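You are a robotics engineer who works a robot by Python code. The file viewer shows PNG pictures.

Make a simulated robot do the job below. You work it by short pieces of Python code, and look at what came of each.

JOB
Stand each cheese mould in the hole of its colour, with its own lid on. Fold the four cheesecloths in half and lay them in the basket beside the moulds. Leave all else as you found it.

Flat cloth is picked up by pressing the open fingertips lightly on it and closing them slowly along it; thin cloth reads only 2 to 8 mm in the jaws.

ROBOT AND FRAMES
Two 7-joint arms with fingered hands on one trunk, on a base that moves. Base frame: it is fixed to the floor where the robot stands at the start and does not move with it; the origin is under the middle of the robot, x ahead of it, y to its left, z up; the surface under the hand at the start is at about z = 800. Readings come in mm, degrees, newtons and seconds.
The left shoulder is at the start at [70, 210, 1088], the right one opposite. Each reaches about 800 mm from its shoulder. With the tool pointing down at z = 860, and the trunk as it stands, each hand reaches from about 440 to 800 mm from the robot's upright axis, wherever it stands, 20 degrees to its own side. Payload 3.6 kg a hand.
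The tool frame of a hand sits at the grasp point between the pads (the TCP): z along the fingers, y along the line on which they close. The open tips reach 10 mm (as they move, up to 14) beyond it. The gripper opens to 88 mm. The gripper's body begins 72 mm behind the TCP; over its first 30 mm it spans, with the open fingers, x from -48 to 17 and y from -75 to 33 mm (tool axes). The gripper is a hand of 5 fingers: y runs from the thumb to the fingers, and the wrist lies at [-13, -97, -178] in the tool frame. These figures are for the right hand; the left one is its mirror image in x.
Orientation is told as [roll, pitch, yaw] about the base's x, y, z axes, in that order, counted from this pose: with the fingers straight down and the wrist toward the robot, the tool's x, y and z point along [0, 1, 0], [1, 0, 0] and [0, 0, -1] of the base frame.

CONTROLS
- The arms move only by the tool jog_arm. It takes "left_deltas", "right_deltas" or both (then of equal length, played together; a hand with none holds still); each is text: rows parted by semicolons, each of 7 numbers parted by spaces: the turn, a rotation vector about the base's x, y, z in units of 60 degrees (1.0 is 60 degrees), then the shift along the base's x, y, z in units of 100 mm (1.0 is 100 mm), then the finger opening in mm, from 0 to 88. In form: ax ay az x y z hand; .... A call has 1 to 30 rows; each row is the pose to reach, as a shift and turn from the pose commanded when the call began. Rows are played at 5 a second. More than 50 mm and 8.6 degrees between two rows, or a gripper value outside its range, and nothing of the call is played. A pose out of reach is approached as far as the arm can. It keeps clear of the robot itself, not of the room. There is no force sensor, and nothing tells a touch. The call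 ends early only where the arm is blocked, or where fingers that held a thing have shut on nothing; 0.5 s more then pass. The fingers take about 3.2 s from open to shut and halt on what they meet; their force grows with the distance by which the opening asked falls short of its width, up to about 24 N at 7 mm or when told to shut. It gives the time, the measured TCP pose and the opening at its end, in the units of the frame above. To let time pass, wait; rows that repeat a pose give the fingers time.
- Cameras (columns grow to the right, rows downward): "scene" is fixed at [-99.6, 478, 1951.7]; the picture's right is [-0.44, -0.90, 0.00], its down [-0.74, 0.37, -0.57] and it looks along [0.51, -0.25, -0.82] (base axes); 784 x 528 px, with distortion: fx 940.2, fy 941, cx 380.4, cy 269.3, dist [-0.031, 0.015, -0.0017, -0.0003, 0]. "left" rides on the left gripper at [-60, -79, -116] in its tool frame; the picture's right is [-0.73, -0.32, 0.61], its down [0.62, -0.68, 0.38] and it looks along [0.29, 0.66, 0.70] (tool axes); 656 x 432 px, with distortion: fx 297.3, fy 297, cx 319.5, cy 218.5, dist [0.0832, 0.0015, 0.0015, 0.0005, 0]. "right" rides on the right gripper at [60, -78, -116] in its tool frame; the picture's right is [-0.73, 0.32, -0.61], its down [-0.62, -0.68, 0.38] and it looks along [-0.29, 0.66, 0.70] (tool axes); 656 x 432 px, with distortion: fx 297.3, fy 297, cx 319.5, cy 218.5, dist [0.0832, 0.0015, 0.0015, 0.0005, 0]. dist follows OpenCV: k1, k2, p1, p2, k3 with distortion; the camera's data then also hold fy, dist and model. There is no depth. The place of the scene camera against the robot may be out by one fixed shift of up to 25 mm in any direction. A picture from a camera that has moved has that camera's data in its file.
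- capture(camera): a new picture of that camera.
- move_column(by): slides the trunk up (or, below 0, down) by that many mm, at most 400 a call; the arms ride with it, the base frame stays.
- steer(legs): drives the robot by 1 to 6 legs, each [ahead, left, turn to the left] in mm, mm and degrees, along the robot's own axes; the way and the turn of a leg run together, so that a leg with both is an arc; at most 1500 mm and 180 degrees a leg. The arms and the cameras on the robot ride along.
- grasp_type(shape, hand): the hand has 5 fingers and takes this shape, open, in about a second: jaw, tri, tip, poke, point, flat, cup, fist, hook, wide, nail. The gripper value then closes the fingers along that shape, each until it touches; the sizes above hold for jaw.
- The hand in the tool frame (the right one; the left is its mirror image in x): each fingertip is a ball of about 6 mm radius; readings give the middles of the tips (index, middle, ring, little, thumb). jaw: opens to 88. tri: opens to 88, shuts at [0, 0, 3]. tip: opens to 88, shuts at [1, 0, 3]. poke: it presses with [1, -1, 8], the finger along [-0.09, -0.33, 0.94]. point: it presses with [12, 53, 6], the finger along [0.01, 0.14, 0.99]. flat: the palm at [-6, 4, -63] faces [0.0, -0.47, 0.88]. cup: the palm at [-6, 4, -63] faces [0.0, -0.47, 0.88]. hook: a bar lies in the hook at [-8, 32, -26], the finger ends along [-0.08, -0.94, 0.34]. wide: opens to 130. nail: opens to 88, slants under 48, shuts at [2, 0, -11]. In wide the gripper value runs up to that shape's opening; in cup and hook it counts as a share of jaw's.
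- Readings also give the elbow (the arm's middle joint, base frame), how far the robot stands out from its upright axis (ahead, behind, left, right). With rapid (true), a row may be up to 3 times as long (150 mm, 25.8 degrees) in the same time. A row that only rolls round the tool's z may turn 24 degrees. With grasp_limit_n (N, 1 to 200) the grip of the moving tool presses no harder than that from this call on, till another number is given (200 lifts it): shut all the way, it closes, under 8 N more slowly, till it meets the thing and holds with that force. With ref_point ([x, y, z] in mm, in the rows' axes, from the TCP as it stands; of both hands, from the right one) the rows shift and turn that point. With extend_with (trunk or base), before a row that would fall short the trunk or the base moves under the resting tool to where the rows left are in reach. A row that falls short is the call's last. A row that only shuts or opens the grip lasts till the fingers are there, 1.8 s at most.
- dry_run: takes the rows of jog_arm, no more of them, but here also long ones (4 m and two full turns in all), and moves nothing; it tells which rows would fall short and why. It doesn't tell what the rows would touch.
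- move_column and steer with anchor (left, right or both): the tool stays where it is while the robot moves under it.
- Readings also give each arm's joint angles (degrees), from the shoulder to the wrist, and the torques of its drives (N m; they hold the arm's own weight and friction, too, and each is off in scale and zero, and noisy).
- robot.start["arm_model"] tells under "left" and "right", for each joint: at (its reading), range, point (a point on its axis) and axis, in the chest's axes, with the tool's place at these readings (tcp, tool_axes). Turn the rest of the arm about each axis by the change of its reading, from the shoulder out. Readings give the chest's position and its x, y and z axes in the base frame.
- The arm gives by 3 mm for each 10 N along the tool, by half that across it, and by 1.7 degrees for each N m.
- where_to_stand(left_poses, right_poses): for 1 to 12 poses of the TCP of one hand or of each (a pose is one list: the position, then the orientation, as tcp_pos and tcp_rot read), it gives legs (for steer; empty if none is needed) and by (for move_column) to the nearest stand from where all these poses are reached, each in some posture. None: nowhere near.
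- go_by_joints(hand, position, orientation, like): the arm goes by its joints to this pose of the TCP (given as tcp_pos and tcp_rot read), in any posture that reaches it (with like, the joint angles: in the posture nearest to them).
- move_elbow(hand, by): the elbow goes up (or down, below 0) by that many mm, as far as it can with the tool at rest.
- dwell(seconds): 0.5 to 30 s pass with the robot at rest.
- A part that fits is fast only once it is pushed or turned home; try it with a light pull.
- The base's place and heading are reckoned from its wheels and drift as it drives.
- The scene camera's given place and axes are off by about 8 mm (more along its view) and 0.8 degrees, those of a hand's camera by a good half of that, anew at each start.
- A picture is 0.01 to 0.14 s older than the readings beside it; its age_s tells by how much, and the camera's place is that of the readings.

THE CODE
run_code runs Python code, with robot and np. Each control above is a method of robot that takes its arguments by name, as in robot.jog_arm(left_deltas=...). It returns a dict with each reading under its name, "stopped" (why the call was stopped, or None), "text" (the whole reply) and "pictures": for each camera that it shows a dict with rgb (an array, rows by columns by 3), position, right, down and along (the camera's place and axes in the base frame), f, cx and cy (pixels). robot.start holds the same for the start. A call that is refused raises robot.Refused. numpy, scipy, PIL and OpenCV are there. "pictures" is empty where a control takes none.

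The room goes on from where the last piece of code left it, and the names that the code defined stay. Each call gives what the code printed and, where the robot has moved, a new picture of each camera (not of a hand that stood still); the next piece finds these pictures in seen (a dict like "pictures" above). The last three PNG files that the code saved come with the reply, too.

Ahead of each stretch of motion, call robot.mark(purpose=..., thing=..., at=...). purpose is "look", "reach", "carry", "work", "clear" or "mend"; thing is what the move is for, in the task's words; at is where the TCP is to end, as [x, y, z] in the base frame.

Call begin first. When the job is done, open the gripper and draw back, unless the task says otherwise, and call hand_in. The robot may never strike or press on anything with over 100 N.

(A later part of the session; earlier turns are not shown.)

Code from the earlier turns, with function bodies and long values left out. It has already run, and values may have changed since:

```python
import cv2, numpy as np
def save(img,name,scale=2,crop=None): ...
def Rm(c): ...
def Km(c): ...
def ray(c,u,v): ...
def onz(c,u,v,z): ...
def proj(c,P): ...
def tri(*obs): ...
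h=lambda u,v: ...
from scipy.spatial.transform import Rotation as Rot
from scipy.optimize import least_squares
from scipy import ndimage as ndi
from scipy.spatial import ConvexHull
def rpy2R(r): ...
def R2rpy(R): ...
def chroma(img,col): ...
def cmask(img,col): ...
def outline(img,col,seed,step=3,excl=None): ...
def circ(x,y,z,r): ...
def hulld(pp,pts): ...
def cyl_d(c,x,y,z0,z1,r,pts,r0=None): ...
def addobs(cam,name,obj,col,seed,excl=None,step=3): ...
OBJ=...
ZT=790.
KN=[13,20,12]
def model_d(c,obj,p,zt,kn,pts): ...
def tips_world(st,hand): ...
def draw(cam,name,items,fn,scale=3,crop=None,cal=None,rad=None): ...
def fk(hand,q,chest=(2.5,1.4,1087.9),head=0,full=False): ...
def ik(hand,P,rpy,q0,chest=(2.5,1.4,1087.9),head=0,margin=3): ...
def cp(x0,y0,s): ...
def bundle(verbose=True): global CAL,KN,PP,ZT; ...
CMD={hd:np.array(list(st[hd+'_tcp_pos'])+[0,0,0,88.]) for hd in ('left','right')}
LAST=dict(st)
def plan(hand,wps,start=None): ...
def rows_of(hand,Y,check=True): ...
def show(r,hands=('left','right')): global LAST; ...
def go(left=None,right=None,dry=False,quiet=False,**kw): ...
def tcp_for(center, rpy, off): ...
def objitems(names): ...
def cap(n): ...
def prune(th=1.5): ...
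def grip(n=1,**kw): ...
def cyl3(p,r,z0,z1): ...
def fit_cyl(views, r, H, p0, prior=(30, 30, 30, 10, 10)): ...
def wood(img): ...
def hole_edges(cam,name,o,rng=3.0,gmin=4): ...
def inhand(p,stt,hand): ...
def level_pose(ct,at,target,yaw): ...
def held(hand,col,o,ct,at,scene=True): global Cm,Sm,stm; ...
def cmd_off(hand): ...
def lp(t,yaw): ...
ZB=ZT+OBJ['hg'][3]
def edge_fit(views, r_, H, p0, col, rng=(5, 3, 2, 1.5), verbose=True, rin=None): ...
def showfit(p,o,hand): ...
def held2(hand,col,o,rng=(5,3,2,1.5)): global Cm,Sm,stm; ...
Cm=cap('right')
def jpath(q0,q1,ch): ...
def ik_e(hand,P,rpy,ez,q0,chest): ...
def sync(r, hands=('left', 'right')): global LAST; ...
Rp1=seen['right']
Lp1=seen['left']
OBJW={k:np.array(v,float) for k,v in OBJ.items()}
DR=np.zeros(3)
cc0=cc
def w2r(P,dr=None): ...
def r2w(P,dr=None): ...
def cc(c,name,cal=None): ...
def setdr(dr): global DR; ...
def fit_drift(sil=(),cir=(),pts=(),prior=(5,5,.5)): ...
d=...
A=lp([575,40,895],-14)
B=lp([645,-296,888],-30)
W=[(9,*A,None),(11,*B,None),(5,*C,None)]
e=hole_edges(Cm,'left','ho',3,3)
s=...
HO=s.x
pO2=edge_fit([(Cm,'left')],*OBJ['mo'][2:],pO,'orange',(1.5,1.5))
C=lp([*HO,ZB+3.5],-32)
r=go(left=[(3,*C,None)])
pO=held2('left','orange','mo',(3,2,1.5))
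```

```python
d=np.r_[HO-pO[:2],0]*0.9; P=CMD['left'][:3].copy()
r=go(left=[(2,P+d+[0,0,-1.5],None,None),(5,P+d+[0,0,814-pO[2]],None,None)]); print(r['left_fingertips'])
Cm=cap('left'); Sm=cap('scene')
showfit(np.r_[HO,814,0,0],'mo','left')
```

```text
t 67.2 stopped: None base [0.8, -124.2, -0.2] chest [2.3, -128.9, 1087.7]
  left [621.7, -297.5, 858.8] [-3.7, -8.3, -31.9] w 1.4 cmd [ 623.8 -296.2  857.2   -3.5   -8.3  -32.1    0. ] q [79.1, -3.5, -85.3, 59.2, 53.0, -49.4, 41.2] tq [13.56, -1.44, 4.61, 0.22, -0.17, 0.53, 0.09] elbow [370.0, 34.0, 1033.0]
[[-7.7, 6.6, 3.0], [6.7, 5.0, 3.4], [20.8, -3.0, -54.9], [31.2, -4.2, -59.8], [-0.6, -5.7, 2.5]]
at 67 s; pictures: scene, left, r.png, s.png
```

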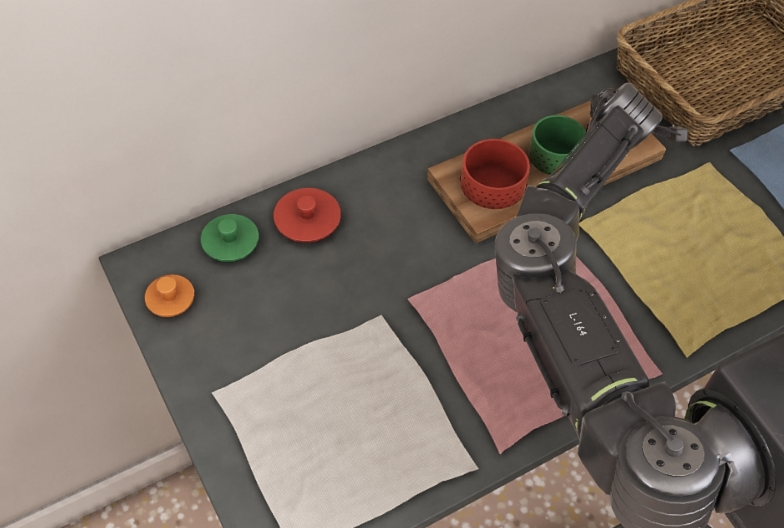

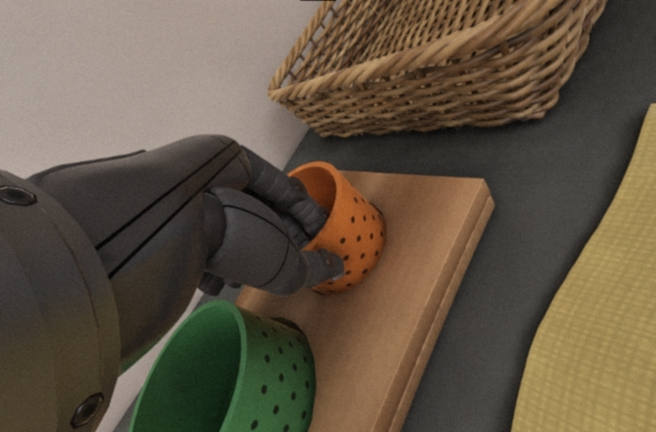

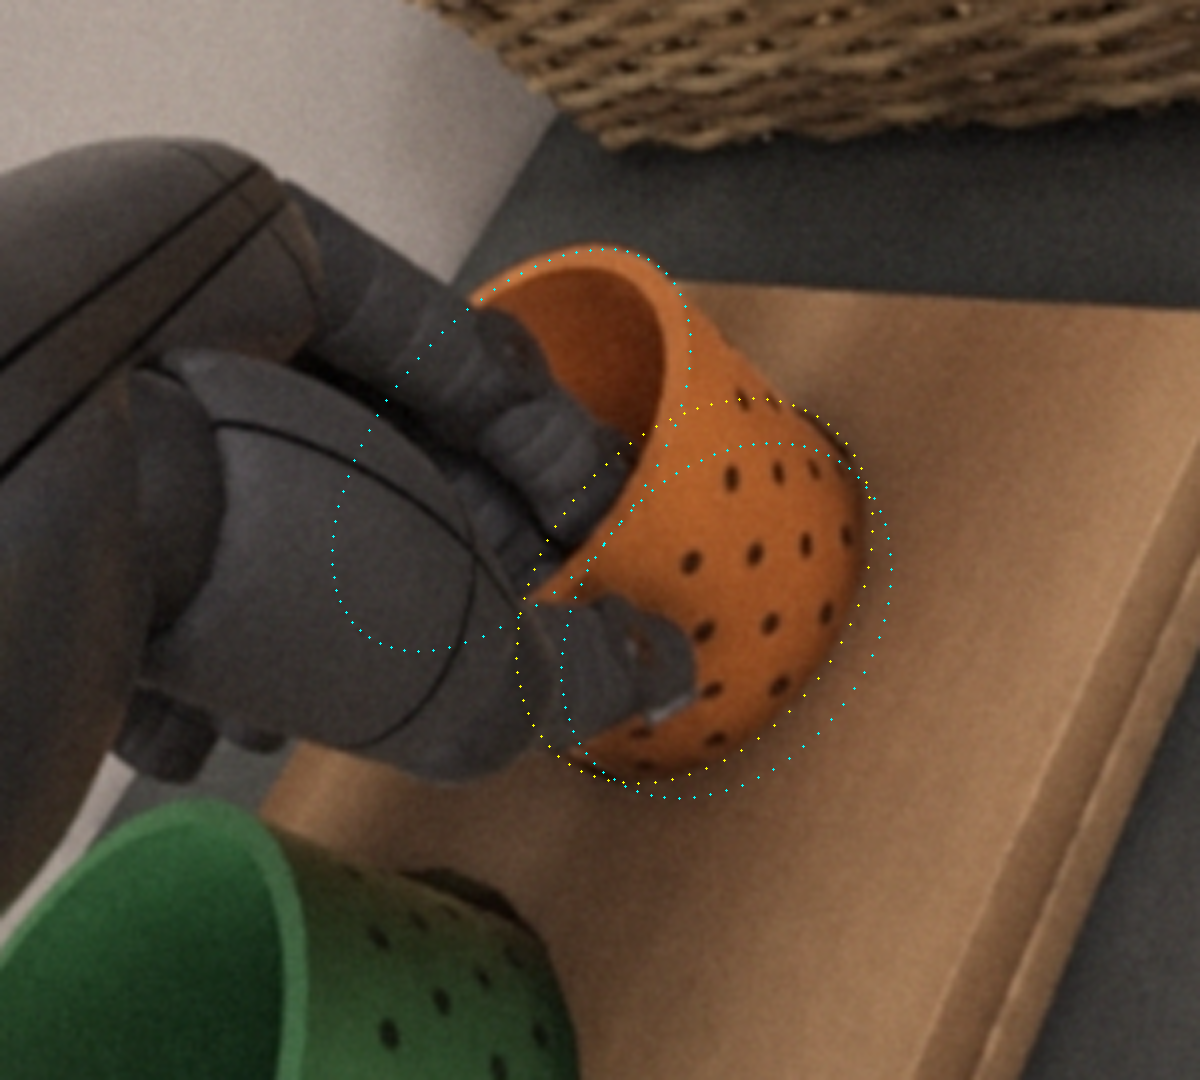

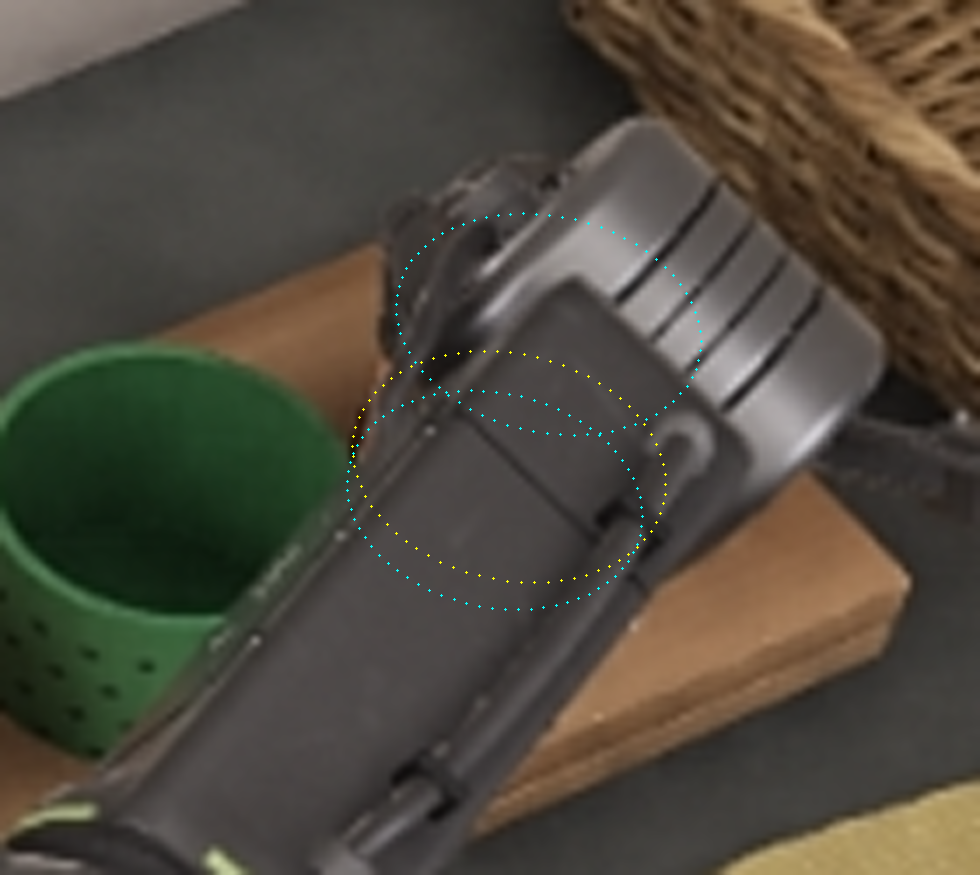

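```python
P=CMD['left'][:3].copy()
robot.mark(purpose='clear',thing='orange cheese mould',at=[float(P[0]-3),float(P[1]+5),900.])
r=grip(left=20,quiet=True)
def lid_grasp(o,yaw,pit):
    rg=[0,pit,yaw]; return tcp_for([*OBJ[o][:2],ZT+8.2+13.5],rg,[0,0,3]),rg
for pit in (-5,-8):
    pg,rg=lid_grasp('lo',27,pit)
    W=[(4,P+[-3,4,44],None,24),(10,[628,75,910],[0,-8,-2],40),(11,pg+[-2,-2,40],rg,48)]
    go(left=W+[(4,pg,None,None)],dry=True)
```

```text
every row is in reach
left fingertips at the last pose, as now bent (base frame): [[689.0, 419.0, 826.0], [682.0, 433.0, 827.0], [652.0, 433.0, 873.0], [646.0, 441.0, 880.0], [656.0, 411.0, 824.0]]
every row is in reach
left fingertips at the last pose, as now bent (base frame): [[689.0, 419.0, 827.0], [682.0, 432.0, 827.0], [650.0, 432.0, 873.0], [644.0, 440.0, 880.0], [656.0, 411.0, 823.0]]
at 69 s; pictures: scene, left
```

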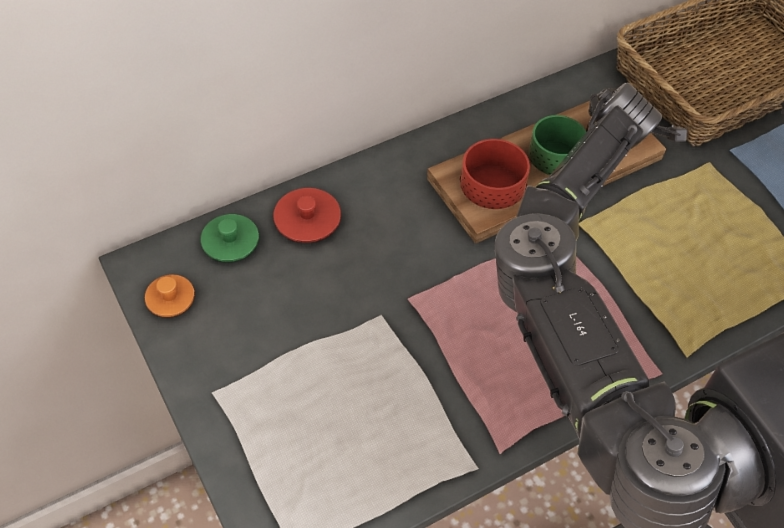

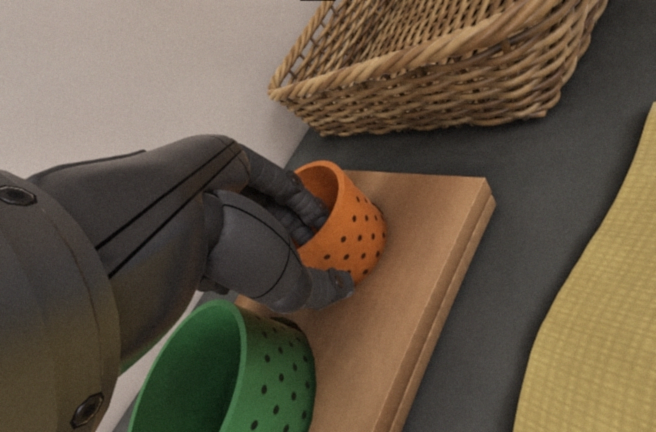

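```python
pg,rg=lid_grasp('lo',27,-7)
robot.mark(purpose='reach',thing='orange lid',at=[float(v) for v in pg])
W=[(4,P+[-3,4,44],None,24),(11,[628,75,910],[0,-8,-2],40),(11,pg+[-2,-2,36],rg,48)]
r=go(left=W)
Lg=cap('left'); Sg=cap('scene')
def lid_fit(cam,name,o,col,seed,excl=None):
    e=outline(cam['rgb'],col,seed,2,excl); s=least_squares(lambda p:model_d(cc(cam,name),o,np.r_[p,OBJ[o][2:]],ZT,KN,e),OBJ[o][:2],loss='cauchy',f_scale=.5)
    print(o,s.x,'model',OBJ[o][:2],(np.abs(s.fun)<.7).sum(),len(e)); return s.x
draw(Lg,'left',objitems(['lr','lg','lo'])+[(tips_world(LAST,'left'),(255,0,255))],'l.png',4,(200,100,500,380),rad=6)
MT={'r':np.r_[OBJ['hr'][:2]],'g':np.r_[OBJ['hg'][:2]],'o':np.r_[OBJ['ho'][:2]]}
draw(Sg,'scene',[(circ(*MT['r'],814+57.4,50),(0,255,255)),(circ(*MT['g'],814+57.4,42),(0,255,255)),(circ(*MT['o'],814+57.4,34),(0,255,255))],'s.png',6,(420,70,680,250))
```

```text
t 75.2 stopped: None base [0.8, -124.2, -0.2] chest [2.1, -126.8, 1088.0]
  left [668.8, 417.0, 864.3] [-0.2, -7.0, 27.0] w 46.6 cmd [670.4 418.1 863.1   0.   -7.   27.   48. ] q [78.4, 54.5, -79.8, 48.6, 64.4, -45.7, 29.8] tq [12.46, 1.91, 4.03, -0.17, -0.21, 0.51, 0.1] elbow [270.0, 315.0, 1053.0]
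at 75 s; pictures: scene, left, l.png, s.png
```

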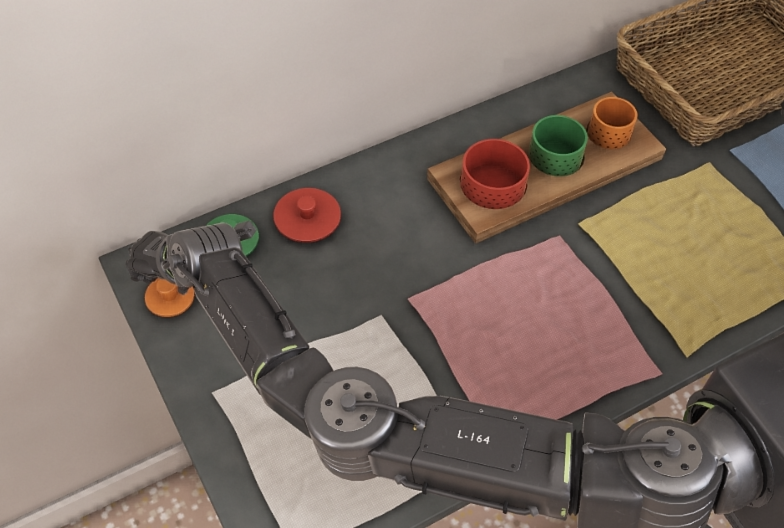

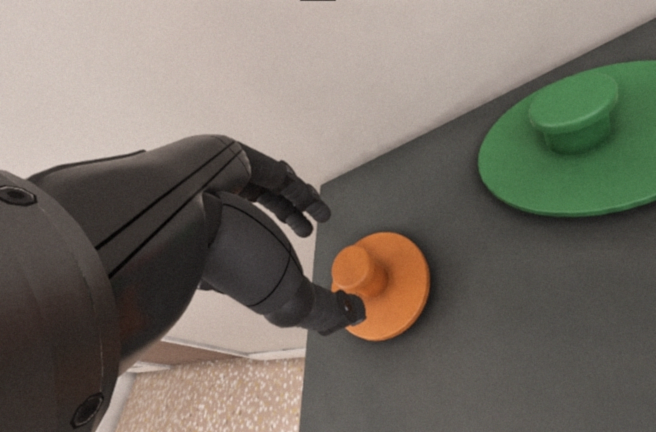

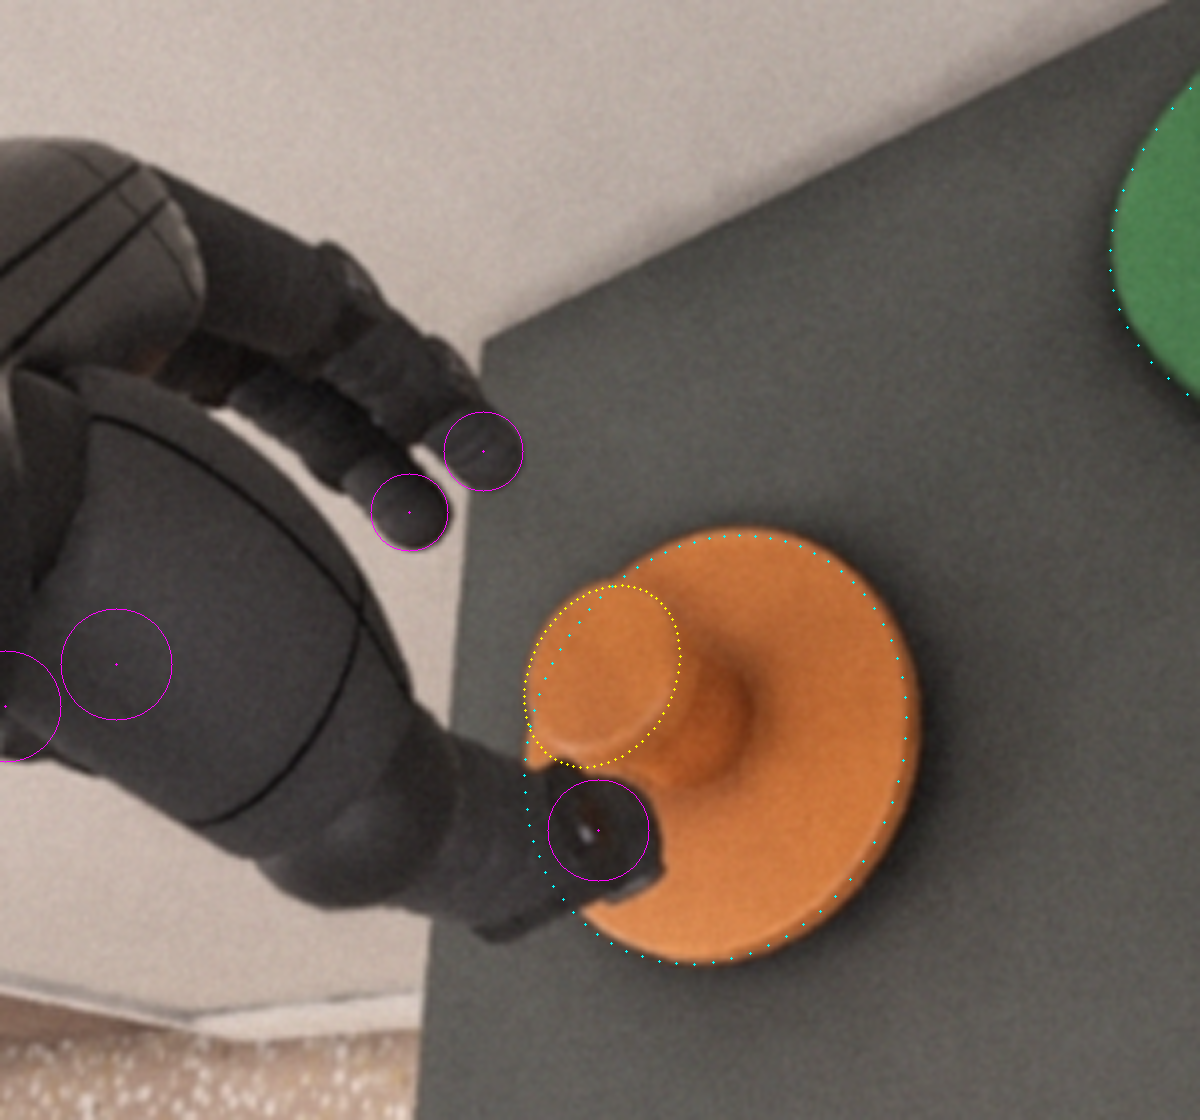

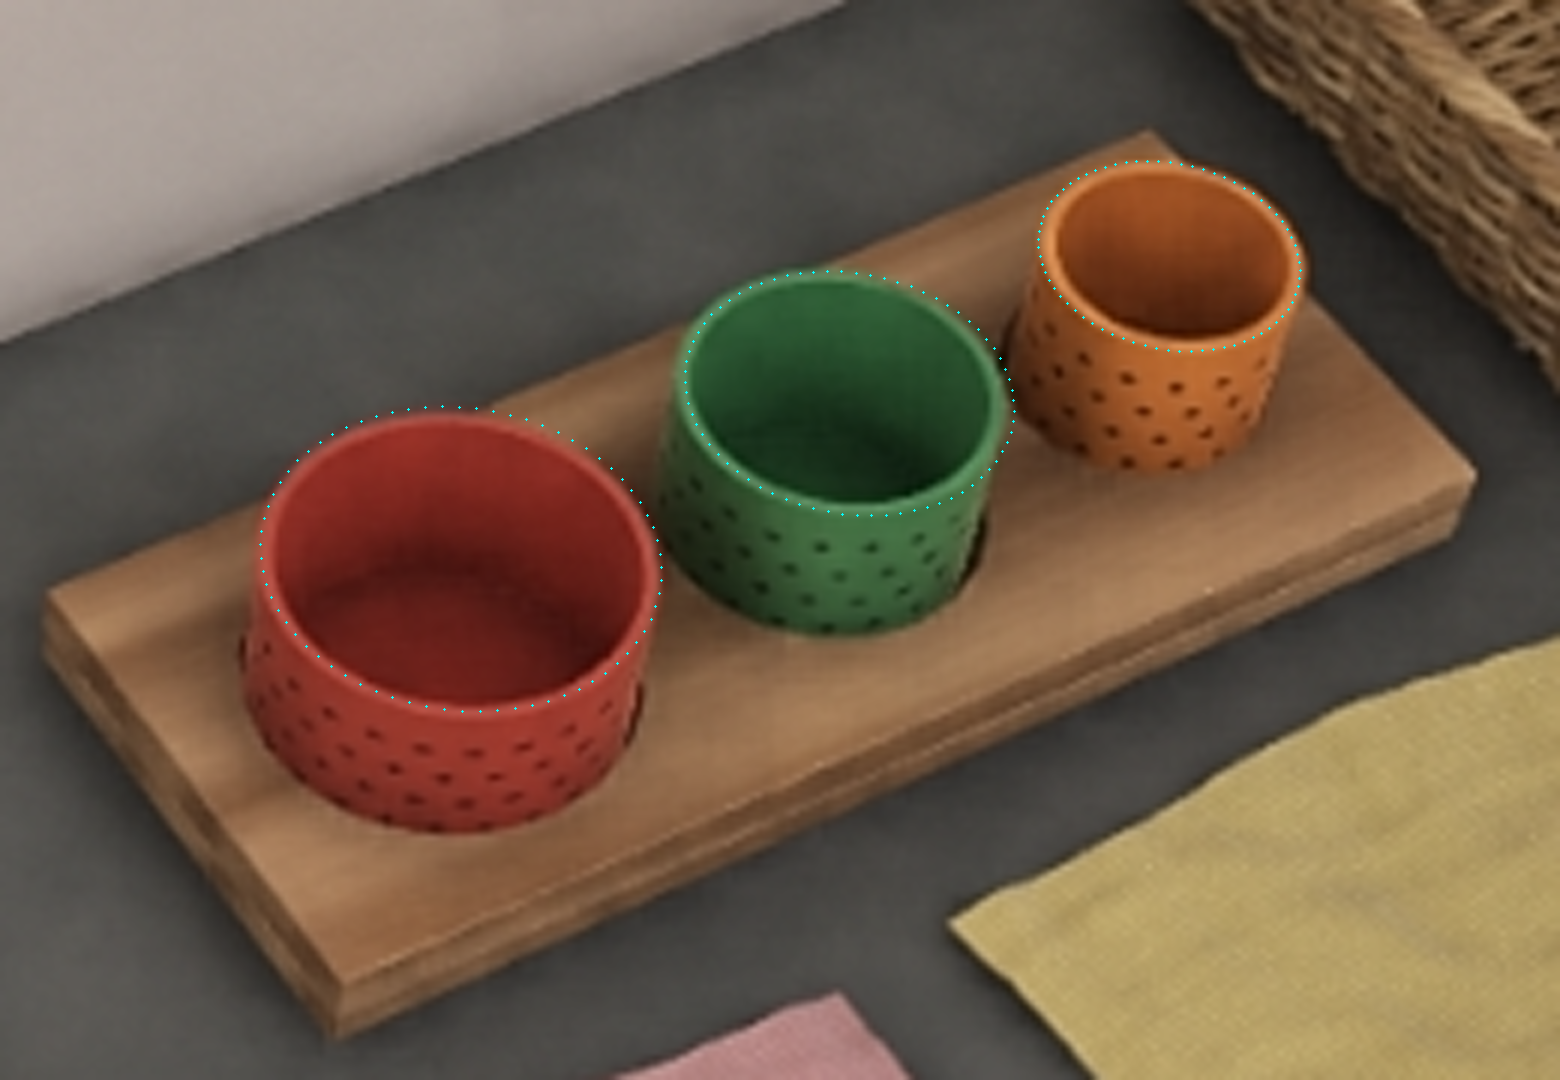

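```python
def rim_edges(cam,name,x,y,z,r,rng=2,sign=1):
    # inner edge of the rim: dark inside, bright rim
    c=cc(cam,name); q=proj(c,circ(x,y,z,r)); t=np.roll(q,-1,0)-np.roll(q,1,0); t/=np.linalg.norm(t,axis=1)[:,None]; nr=np.stack([-t[:,1],t[:,0]],1)
    if np.mean(np.sum(nr*(q-q.mean(0)),1))<0: nr=-nr
    g_=ndi.gaussian_filter(cam['rgb'].max(2).astype(float),.5); s=np.arange(-rng-1,rng+1.01,.25); out=[]
    for p,n_ in zip(q,nr):
        if not(6<p[0]<g_.shape[1]-7 and 6<p[1]<g_.shape[0]-7): continue
        qq=p[None]+s[:,None]*n_[None]; g=sign*np.gradient(ndi.map_coordinates(g_,[qq[:,1],qq[:,0]],order=3,prefilter=False))*4; i=np.argmax(g)
        if i<4 or i>len(s)-5 or g[i]<4: continue
        w=np.clip(g[i-4:i+5]-0.5*g[i],0,None); out.append(p+n_*np.sum(w*s[i-4:i+5])/w.sum())
    return np.array(out)
ZM=870.8
for k,rr in (('r',46),('g',38),('o',30)):
    e=rim_edges(Sg,'scene',*MT[k],ZM,rr); s=least_squares(lambda p:hulld(proj(cc(Sg,'scene'),circ(p[0],p[1],ZM,p[2])),e),[*MT[k],rr],loss='cauchy',f_scale=.3)
    print(k,len(e),s.x,'hole',OBJ['h'+k][:2]); MT[k]=s.x[:2]
xy=lid_fit(Lg,'left','lo','orange',(400,280),lambda u,v:u<368 and v>285)
OBJ['lo'][:2]=xy; off=cmd_off('left')
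pg,rg=lid_grasp('lo',27,-7); pg=pg+off[:3]
r=go(left=[(5,pg,None,44)],quiet=True)
r=grip(left=10,grasp_limit_n=12); print(r['left_fingertips'])
ct,at=inhand(np.r_[xy,ZT,0,0],LAST,'left')
robot.mark(purpose='carry',thing='orange lid',at=[float(MT['o'][0]),float(MT['o'][1]),891.])
r=go(left=[(5,pg+[-4,-12,40],None,None)]); print(r['left_fingertips'])
def lidpts(p,o):
    R=Rot.from_rotvec(np.radians([p[3],p[4],0])).as_matrix(); r_=OBJ[o][2]
    disc=np.vstack([circ(0,0,5.2,r_),circ(0,0,8.2,r_)])@R.T+p[:3]; head=np.vstack([circ(0,0,8.2+KN[1]-4,KN[0]),circ(0,0,8.2+KN[1],KN[0])])@R.T+p[:3]
    return disc,head
Cm=cap('left'); Sm=cap('scene'); stm=dict(LAST)
def expect(hand):
    R=rpy2R(stm[hand+'_tcp_rot']); a=R@at; return np.r_[np.array(stm[hand+'_tcp_pos'])+R@ct,np.degrees(-a[1]),np.degrees(a[0])]
p0=expect('left'); d_,h_=lidpts(p0,'lo')
draw(Cm,'left',[(d_,(0,255,255)),(h_,(255,255,0))],'l.png',5,(220,140,460,360))
```

```text
r 72 [639.81 -92.17  45.98] hole [641.32 -93.63]
g 71 [ 647.48 -210.04   38.11] hole [ 645.94 -211.65]
o 72 [ 649.99 -314.45   29.95] hole [ 650.21 -313.44]
lo [673.7  419.64] model [672.77 420.26] 115 115
t 77.9 stopped: None base [0.8, -124.2, -0.2] chest [2.1, -126.9, 1088.0]
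  left [673.7, 419.1, 827.0] [-0.2, -7.0, 27.0] w 14.3 cmd [675.  420.6 825.9   0.   -7.   27.   10. ] q [74.5, 50.8, -78.9, 41.8, 65.6, -40.9, 27.4] tq [12.45, 1.5, 3.64, -0.66, 0.0, 0.48, 0.04] elbow [281.0, 302.0, 1036.0]
[[-6.7, 10.5, 3.3], [7.8, 11.3, 3.1], [20.8, -6.3, -49.9], [29.9, -7.2, -55.5], [-0.2, -14.8, 2.2]]
t 79.4 stopped: None base [0.8, -124.2, -0.2] chest [2.2, -126.8, 1088.8]
  left [669.4, 406.9, 867.2] [-0.1, -7.0, 27.0] w 13.3 cmd [671.  408.6 865.9   0.   -7.   27.   10. ] q [79.5, 55.1, -81.9, 51.5, 63.4, -46.3, 33.1] tq [12.85, 1.82, 4.48, -0.29, -0.23, 0.51, 0.11] elbow [268.0, 317.0, 1057.0]
[[-6.8, 9.5, 2.3], [7.8, 11.3, 3.1], [21.3, -5.0, -54.5], [31.5, -5.9, -59.9], [0.5, -16.1, 2.7]]
at 79 s; pictures: scene, left, l.png
```

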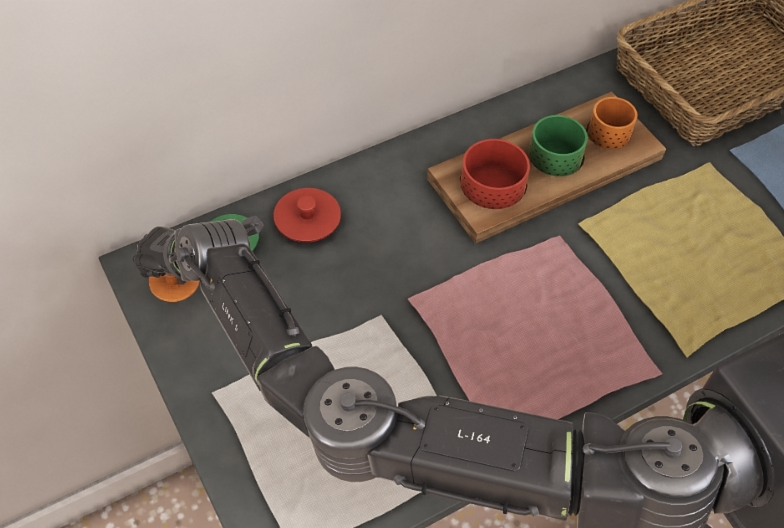

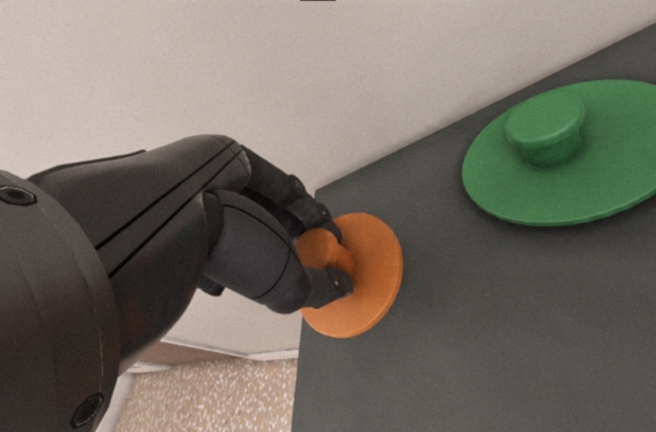

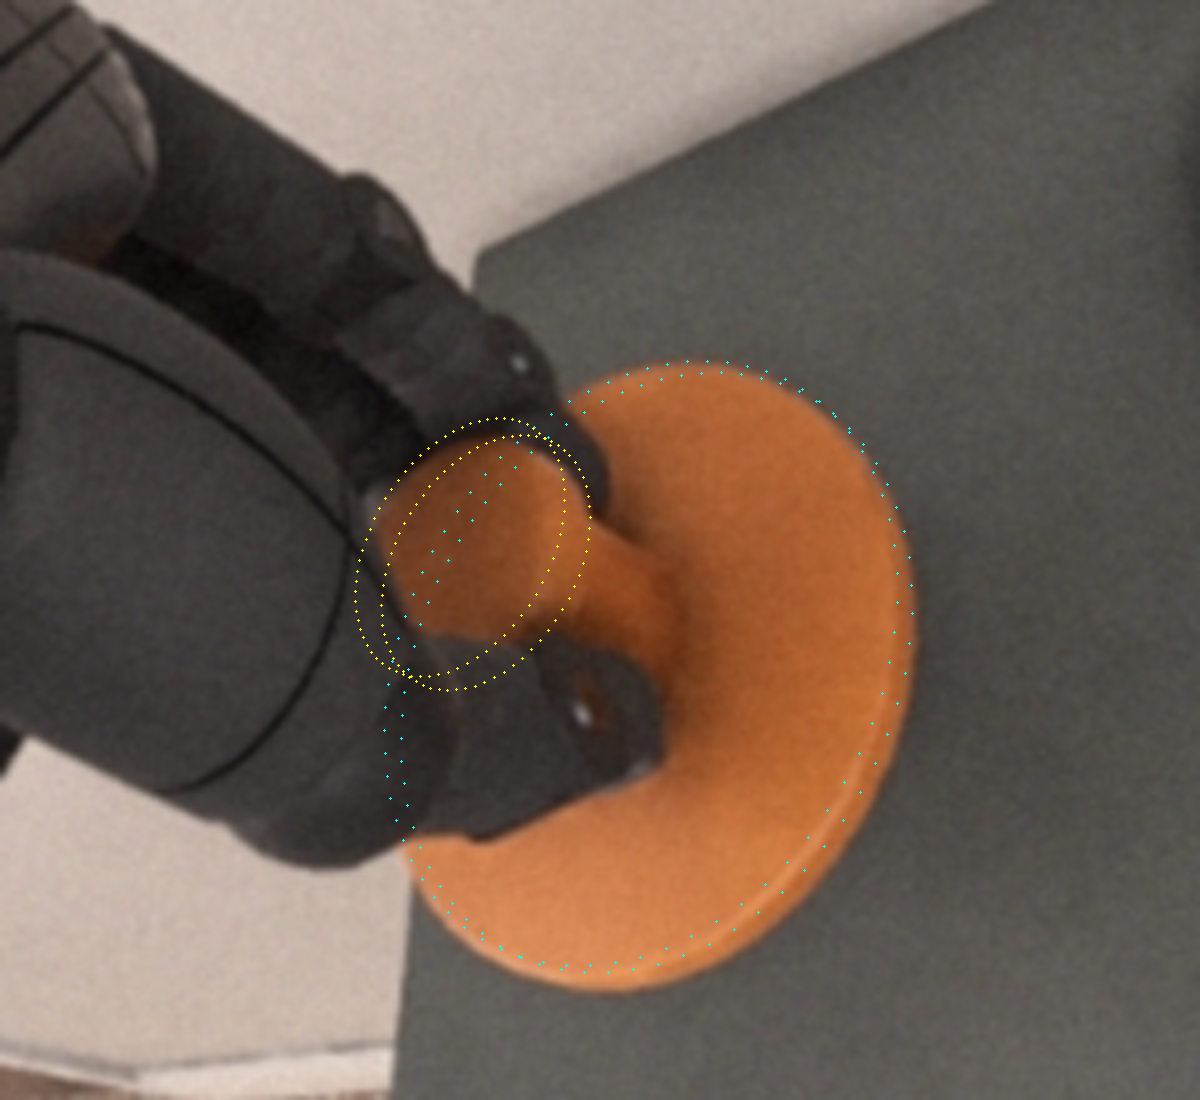

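```python
def lid_held(hand,o,col,rng=(6,4,2,1.5),scene=True,newpic=True):
    global Cm,Sm,stm
    if newpic: Cm=cap(hand); Sm=cap('scene'); stm=dict(LAST)
    p0=expect(hand); p=p0.copy(); G=lambda x:Rot.from_rotvec(np.radians([x[3],x[4],0])).apply([0,0,21.7])+x[:3]; g0=G(p0)
    for rg_ in rng:
        data=[]
        for cam,n in [(Cm,hand)]+([(Sm,'scene')] if scene else []):
            c=cc(cam,n); m=cmask(cam['rgb'],col); Hh,W_=m.shape; ch=chroma(ndi.gaussian_filter(cam['rgb'].astype(float),(.6,.6,0)),col)
            q=proj(c,lidpts(p,o)[0]); poly=q[ConvexHull(q).vertices]; seg=np.vstack([poly,poly[:1]]); L=np.r_[0,np.cumsum(np.linalg.norm(np.diff(seg,axis=0),axis=1))]; t=np.arange(0,L[-1],3 if n!='scene' else 2)
            Q=np.stack([np.interp(t,L,seg[:,0]),np.interp(t,L,seg[:,1])],1); T=np.roll(Q,-1,0)-np.roll(Q,1,0); T/=np.linalg.norm(T,axis=1)[:,None]; N=np.stack([T[:,1],-T[:,0]],1)
            if np.mean(np.sum(N*(Q-Q.mean(0)),1))<0: N=-N
            k=rg_ if n!='scene' else max(1.2,rg_*.5); s=np.arange(-k-1,k+1.01,.25); pts=[]
            for a_,n_ in zip(Q,N):
                if not(9<a_[0]<W_-10 and 9<a_[1]<Hh-10): continue
                qq=a_[None]+s[:,None]*n_[None]; g=-np.gradient(ndi.map_coordinates(ch,[qq[:,1],qq[:,0]],order=3,prefilter=False))*4; i=np.argmax(g)
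                if i<4 or i>len(s)-5 or g[i]<3: continue
                w=np.clip(g[i-4:i+5]-0.5*g[i],0,None); e=a_+n_*np.sum(w*s[i-4:i+5])/w.sum(); pi=np.round(e-2.5*n_).astype(int)
                if m[pi[1],pi[0]]: pts.append(e)
            if len(pts): data.append((c,np.array(pts)))
        f=lambda x:np.concatenate([hulld(proj(c,lidpts(x,o)[0]),pts) for c,pts in data]+[(G(x)-g0)/3,(x[3:]-p0[3:])/15])
        s_=least_squares(f,p,loss='cauchy',f_scale=.5); p=s_.x
    print('expected',p0,'\nlid fit',p,'inliers',(np.abs(s_.fun)<.7).sum(),len(s_.fun),[len(d[1]) for d in data])
    d_,h_=lidpts(p,o); k=o[1]; rim=circ(*MT[k],ZM,OBJ['m'+k][2])
    draw(Cm,hand,[(d_,(0,255,255)),(h_,(255,0,255)),(rim,(255,255,0))],'l.png',4,(200,130,500,400))
    u,w=proj(cc(Sm,'scene'),p[:3])[0].astype(int)
    draw(Sm,'scene',[(d_,(0,255,255)),(rim,(255,255,0))],'s.png',7,(max(0,u-70),max(0,w-60),u+70,w+55))
    return p
pL=lid_held('left','lo','orange',newpic=False); ct,at=inhand(pL,stm,'left'); off=cmd_off('left')
A=lp([650,200,885],10); B=lp([645,-200,893],-26); C=lp([*MT['o'],ZM+9],-33); print(A,B,C)
W=[(8,*A,None),(10,*B,None),(6,*C,None)]
go(left=W+[(3,C[0]-[0,0,15],None,None)],dry=True);
```

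```text
expected [669.38 407.48 842.64   0.09   0.05] 
lid fit [669.24 408.   841.24  -0.4   -4.18] inliers 112 115 [71, 39]
(array([653.2 , 199.85, 909.61]), array([ 2.25, -3.45,  9.94])) (array([ 646.83, -200.73,  917.61]), array([  2.25,  -3.45, -26.06])) (array([ 651.53, -315.19,  904.41]), array([  2.25,  -3.45, -33.06]))
every row is in reach
left fingertips at the last pose, as now bent (base frame): [[655.0, -328.0, 888.0], [665.0, -316.0, 889.0], [653.0, -295.0, 945.0], [658.0, -287.0, 950.0], [637.0, -308.0, 887.0]]
at 79 s; pictures: scene, l.png, s.png
```

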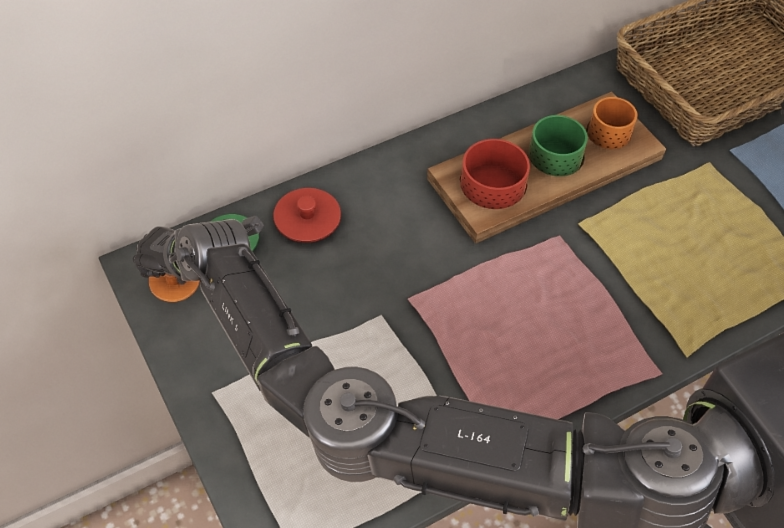

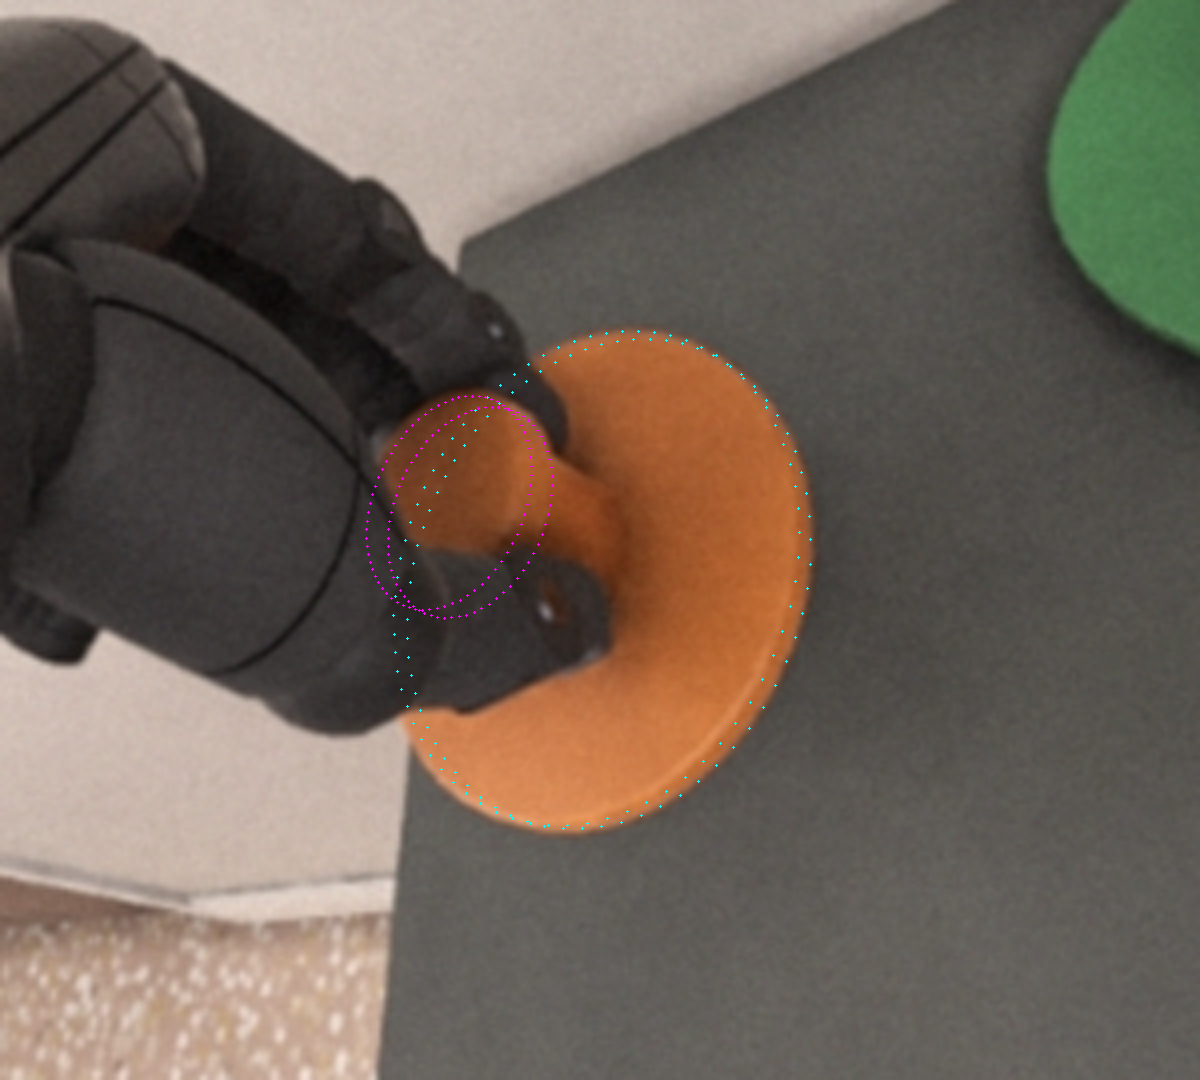

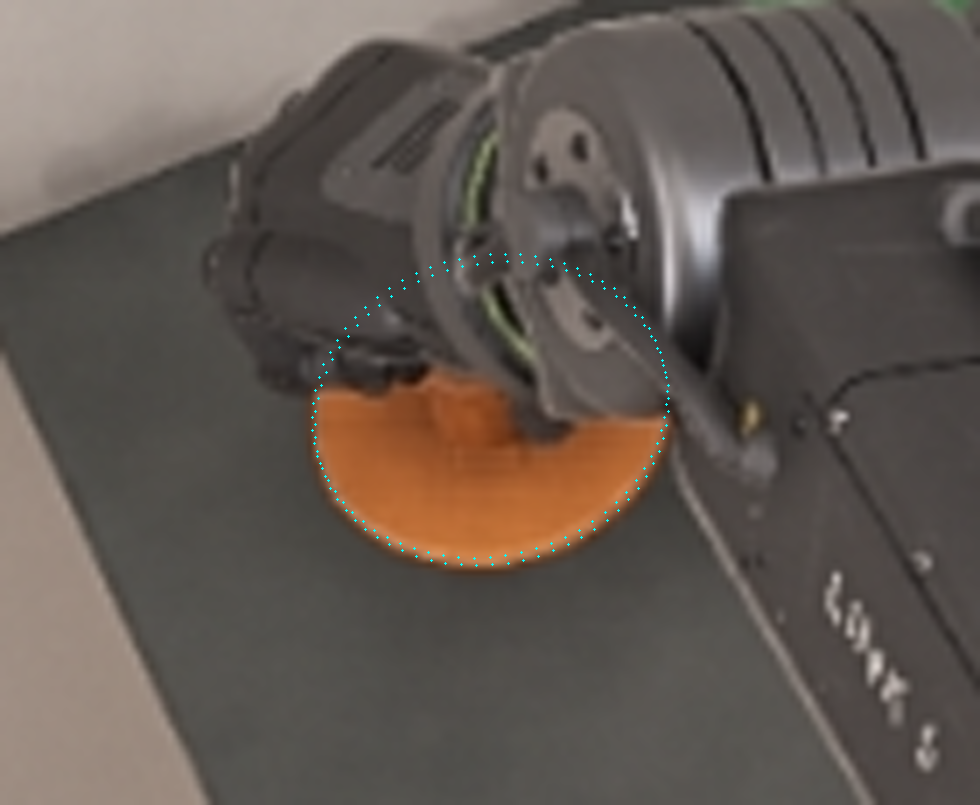

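```python
pm=pL.copy(); pm[3:]*=0.6; ct,at=inhand(pm,stm,'left')
A=lp([650,200,885],10); B=lp([645,-200,892],-26); C=lp([*MT['o'],ZM+9],-33)
r=go(left=[(8,*A,None),(11,*B,None),(6,*C,None)]); print(r['left_fingertips'])
pL=lid_held('left','lo','orange',(3,2,1.5),scene=False); print(MT['o'])
```

```text
t 85.6 stopped: None base [0.8, -124.2, -0.2] chest [2.5, -129.2, 1088.7]
  left [650.2, -316.1, 905.2] [1.2, -5.0, -32.8] w 13.9 cmd [ 651.2 -314.5  904.5    1.4   -4.9  -33.1   10. ] q [85.5, -17.1, -81.4, 34.7, 62.5, -52.9, 23.8] tq [14.19, -0.83, 3.16, 0.43, -0.15, 0.57, 0.08] elbow [354.0, -36.0, 1071.0]
[[-7.3, 10.3, 2.9], [7.8, 11.3, 3.1], [21.6, -4.3, -54.8], [31.4, -4.6, -60.4], [0.3, -16.2, 1.9]]
expected [ 650.62 -314.43  879.27   -0.11   -0.08] 
lid fit [ 650.5  -313.95  881.48    0.61   -0.79] inliers 84 91 [86]
[ 649.99 -314.45]
at 86 s; pictures: scene, left, l.png, s.png
```

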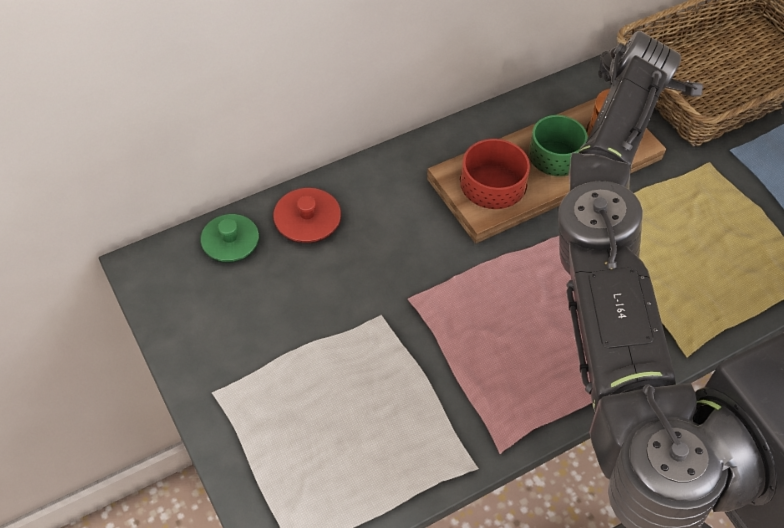

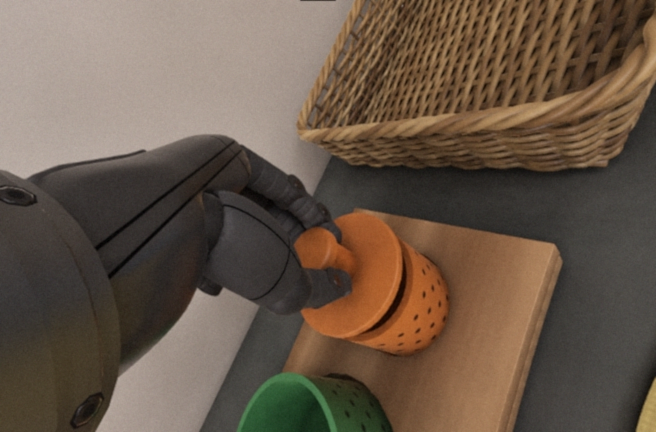

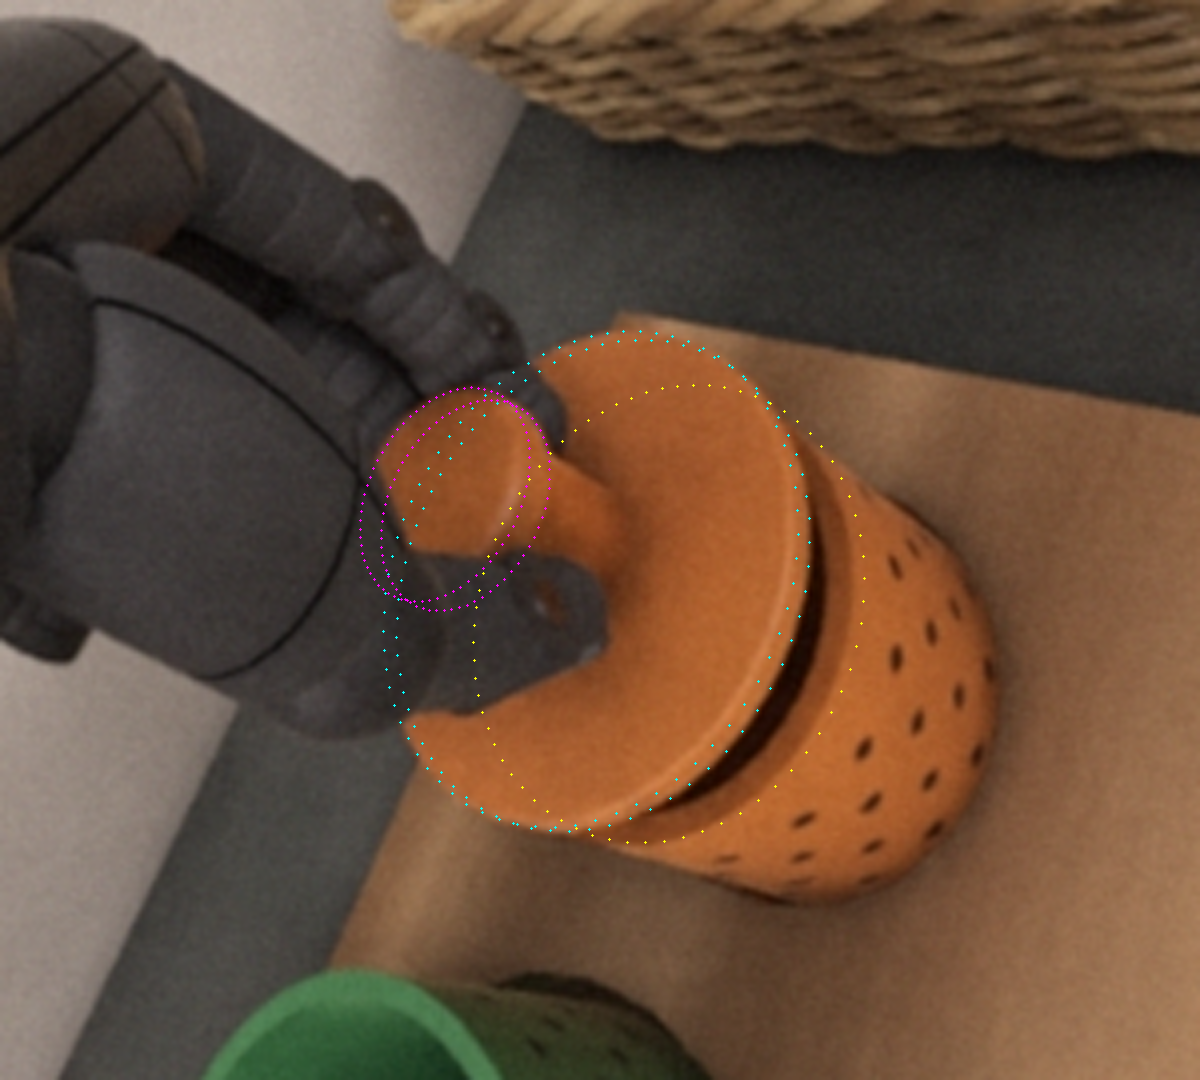

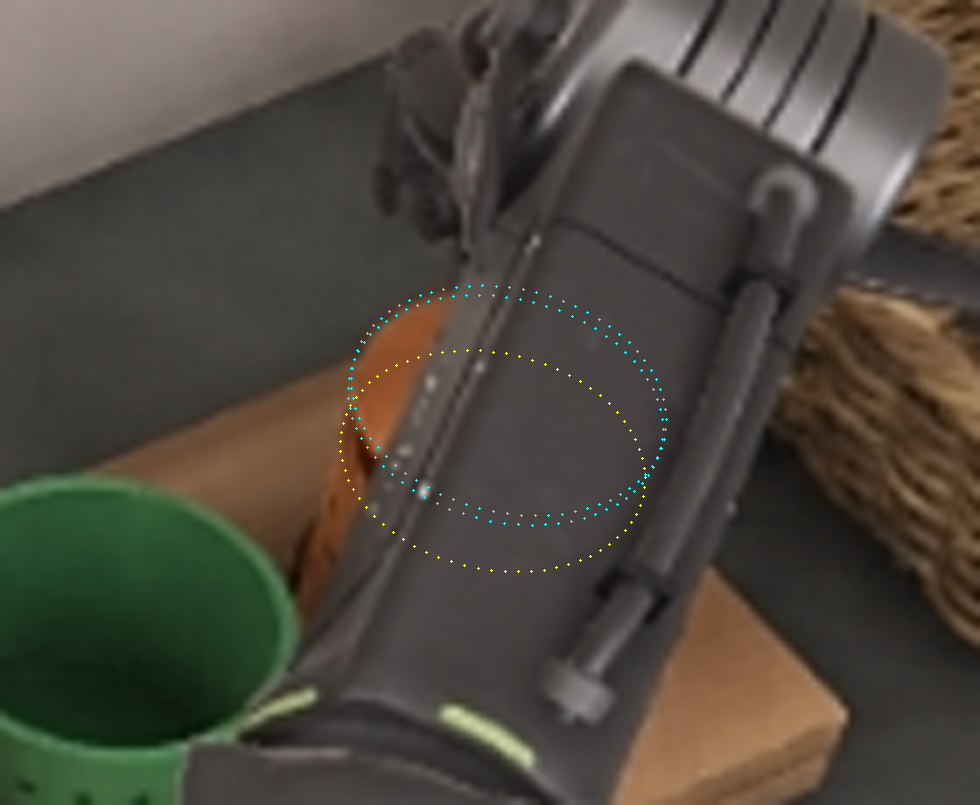

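```python
Lb1=Cm
def rimfit(cam,name,k,rng=4,keep=None):
    r_=OBJ['m'+k][2]; c=cc(cam,name); x,y=MT[k]; z=ZM
    for rg_ in (rng,2):
        e=rim_edges(cam,name,x,y,z,r_,rg_,1); ei=rim_edges(cam,name,x,y,z,r_-4,rg_,1)
        hull=proj(c,lidpts(pL,'l'+k)[0]); e=e[hulld(hull,e)>5] if len(e) else e; ei=ei[hulld(hull,ei)>2] if len(ei) else ei
        yield e,ei
a=cp(200,130,4)
outer=np.array([a(*p) for p in [(812,440),(835,480),(849,540),(851,600),(838,670),(812,730),(770,788),(720,824),(670,841),(625,842)]])
inner=np.array([a(*p) for p in [(817,510),(826,570),(822,630),(803,690),(770,742),(730,780),(690,802)]])
side=np.array([a(*p) for p in [(840,467),(880,494),(640,857),(690,873),(740,890)]])
c=cc(Cm,'left')
def f(p): return np.r_[hulld(proj(c,circ(p[0],p[1],p[2],34)),outer),hulld(proj(c,circ(p[0],p[1],p[2],30)),inner),cyl_d(c,p[0],p[1],p[2]-57.4,p[2],34,side),(p[2]-ZM)/1.5]
s=least_squares(f,[*MT['o'],ZM]); print(s.x,s.fun.round(1))
save(Cm['rgb'],'l.png',7,(300,190,470,370))
```

```text
[ 650.31 -313.4   871.88] [ 1.4  0.7 -0.6 -0.9 -0.8 -0.5  0.3  0.2 -0.4 -1.2  0.8  0.1  0.2  0.4  0.3  0.2 -0.  -0.7 -0.   0.3  0.7  1.4  0.7]
at 86 s; pictures: l.png
```

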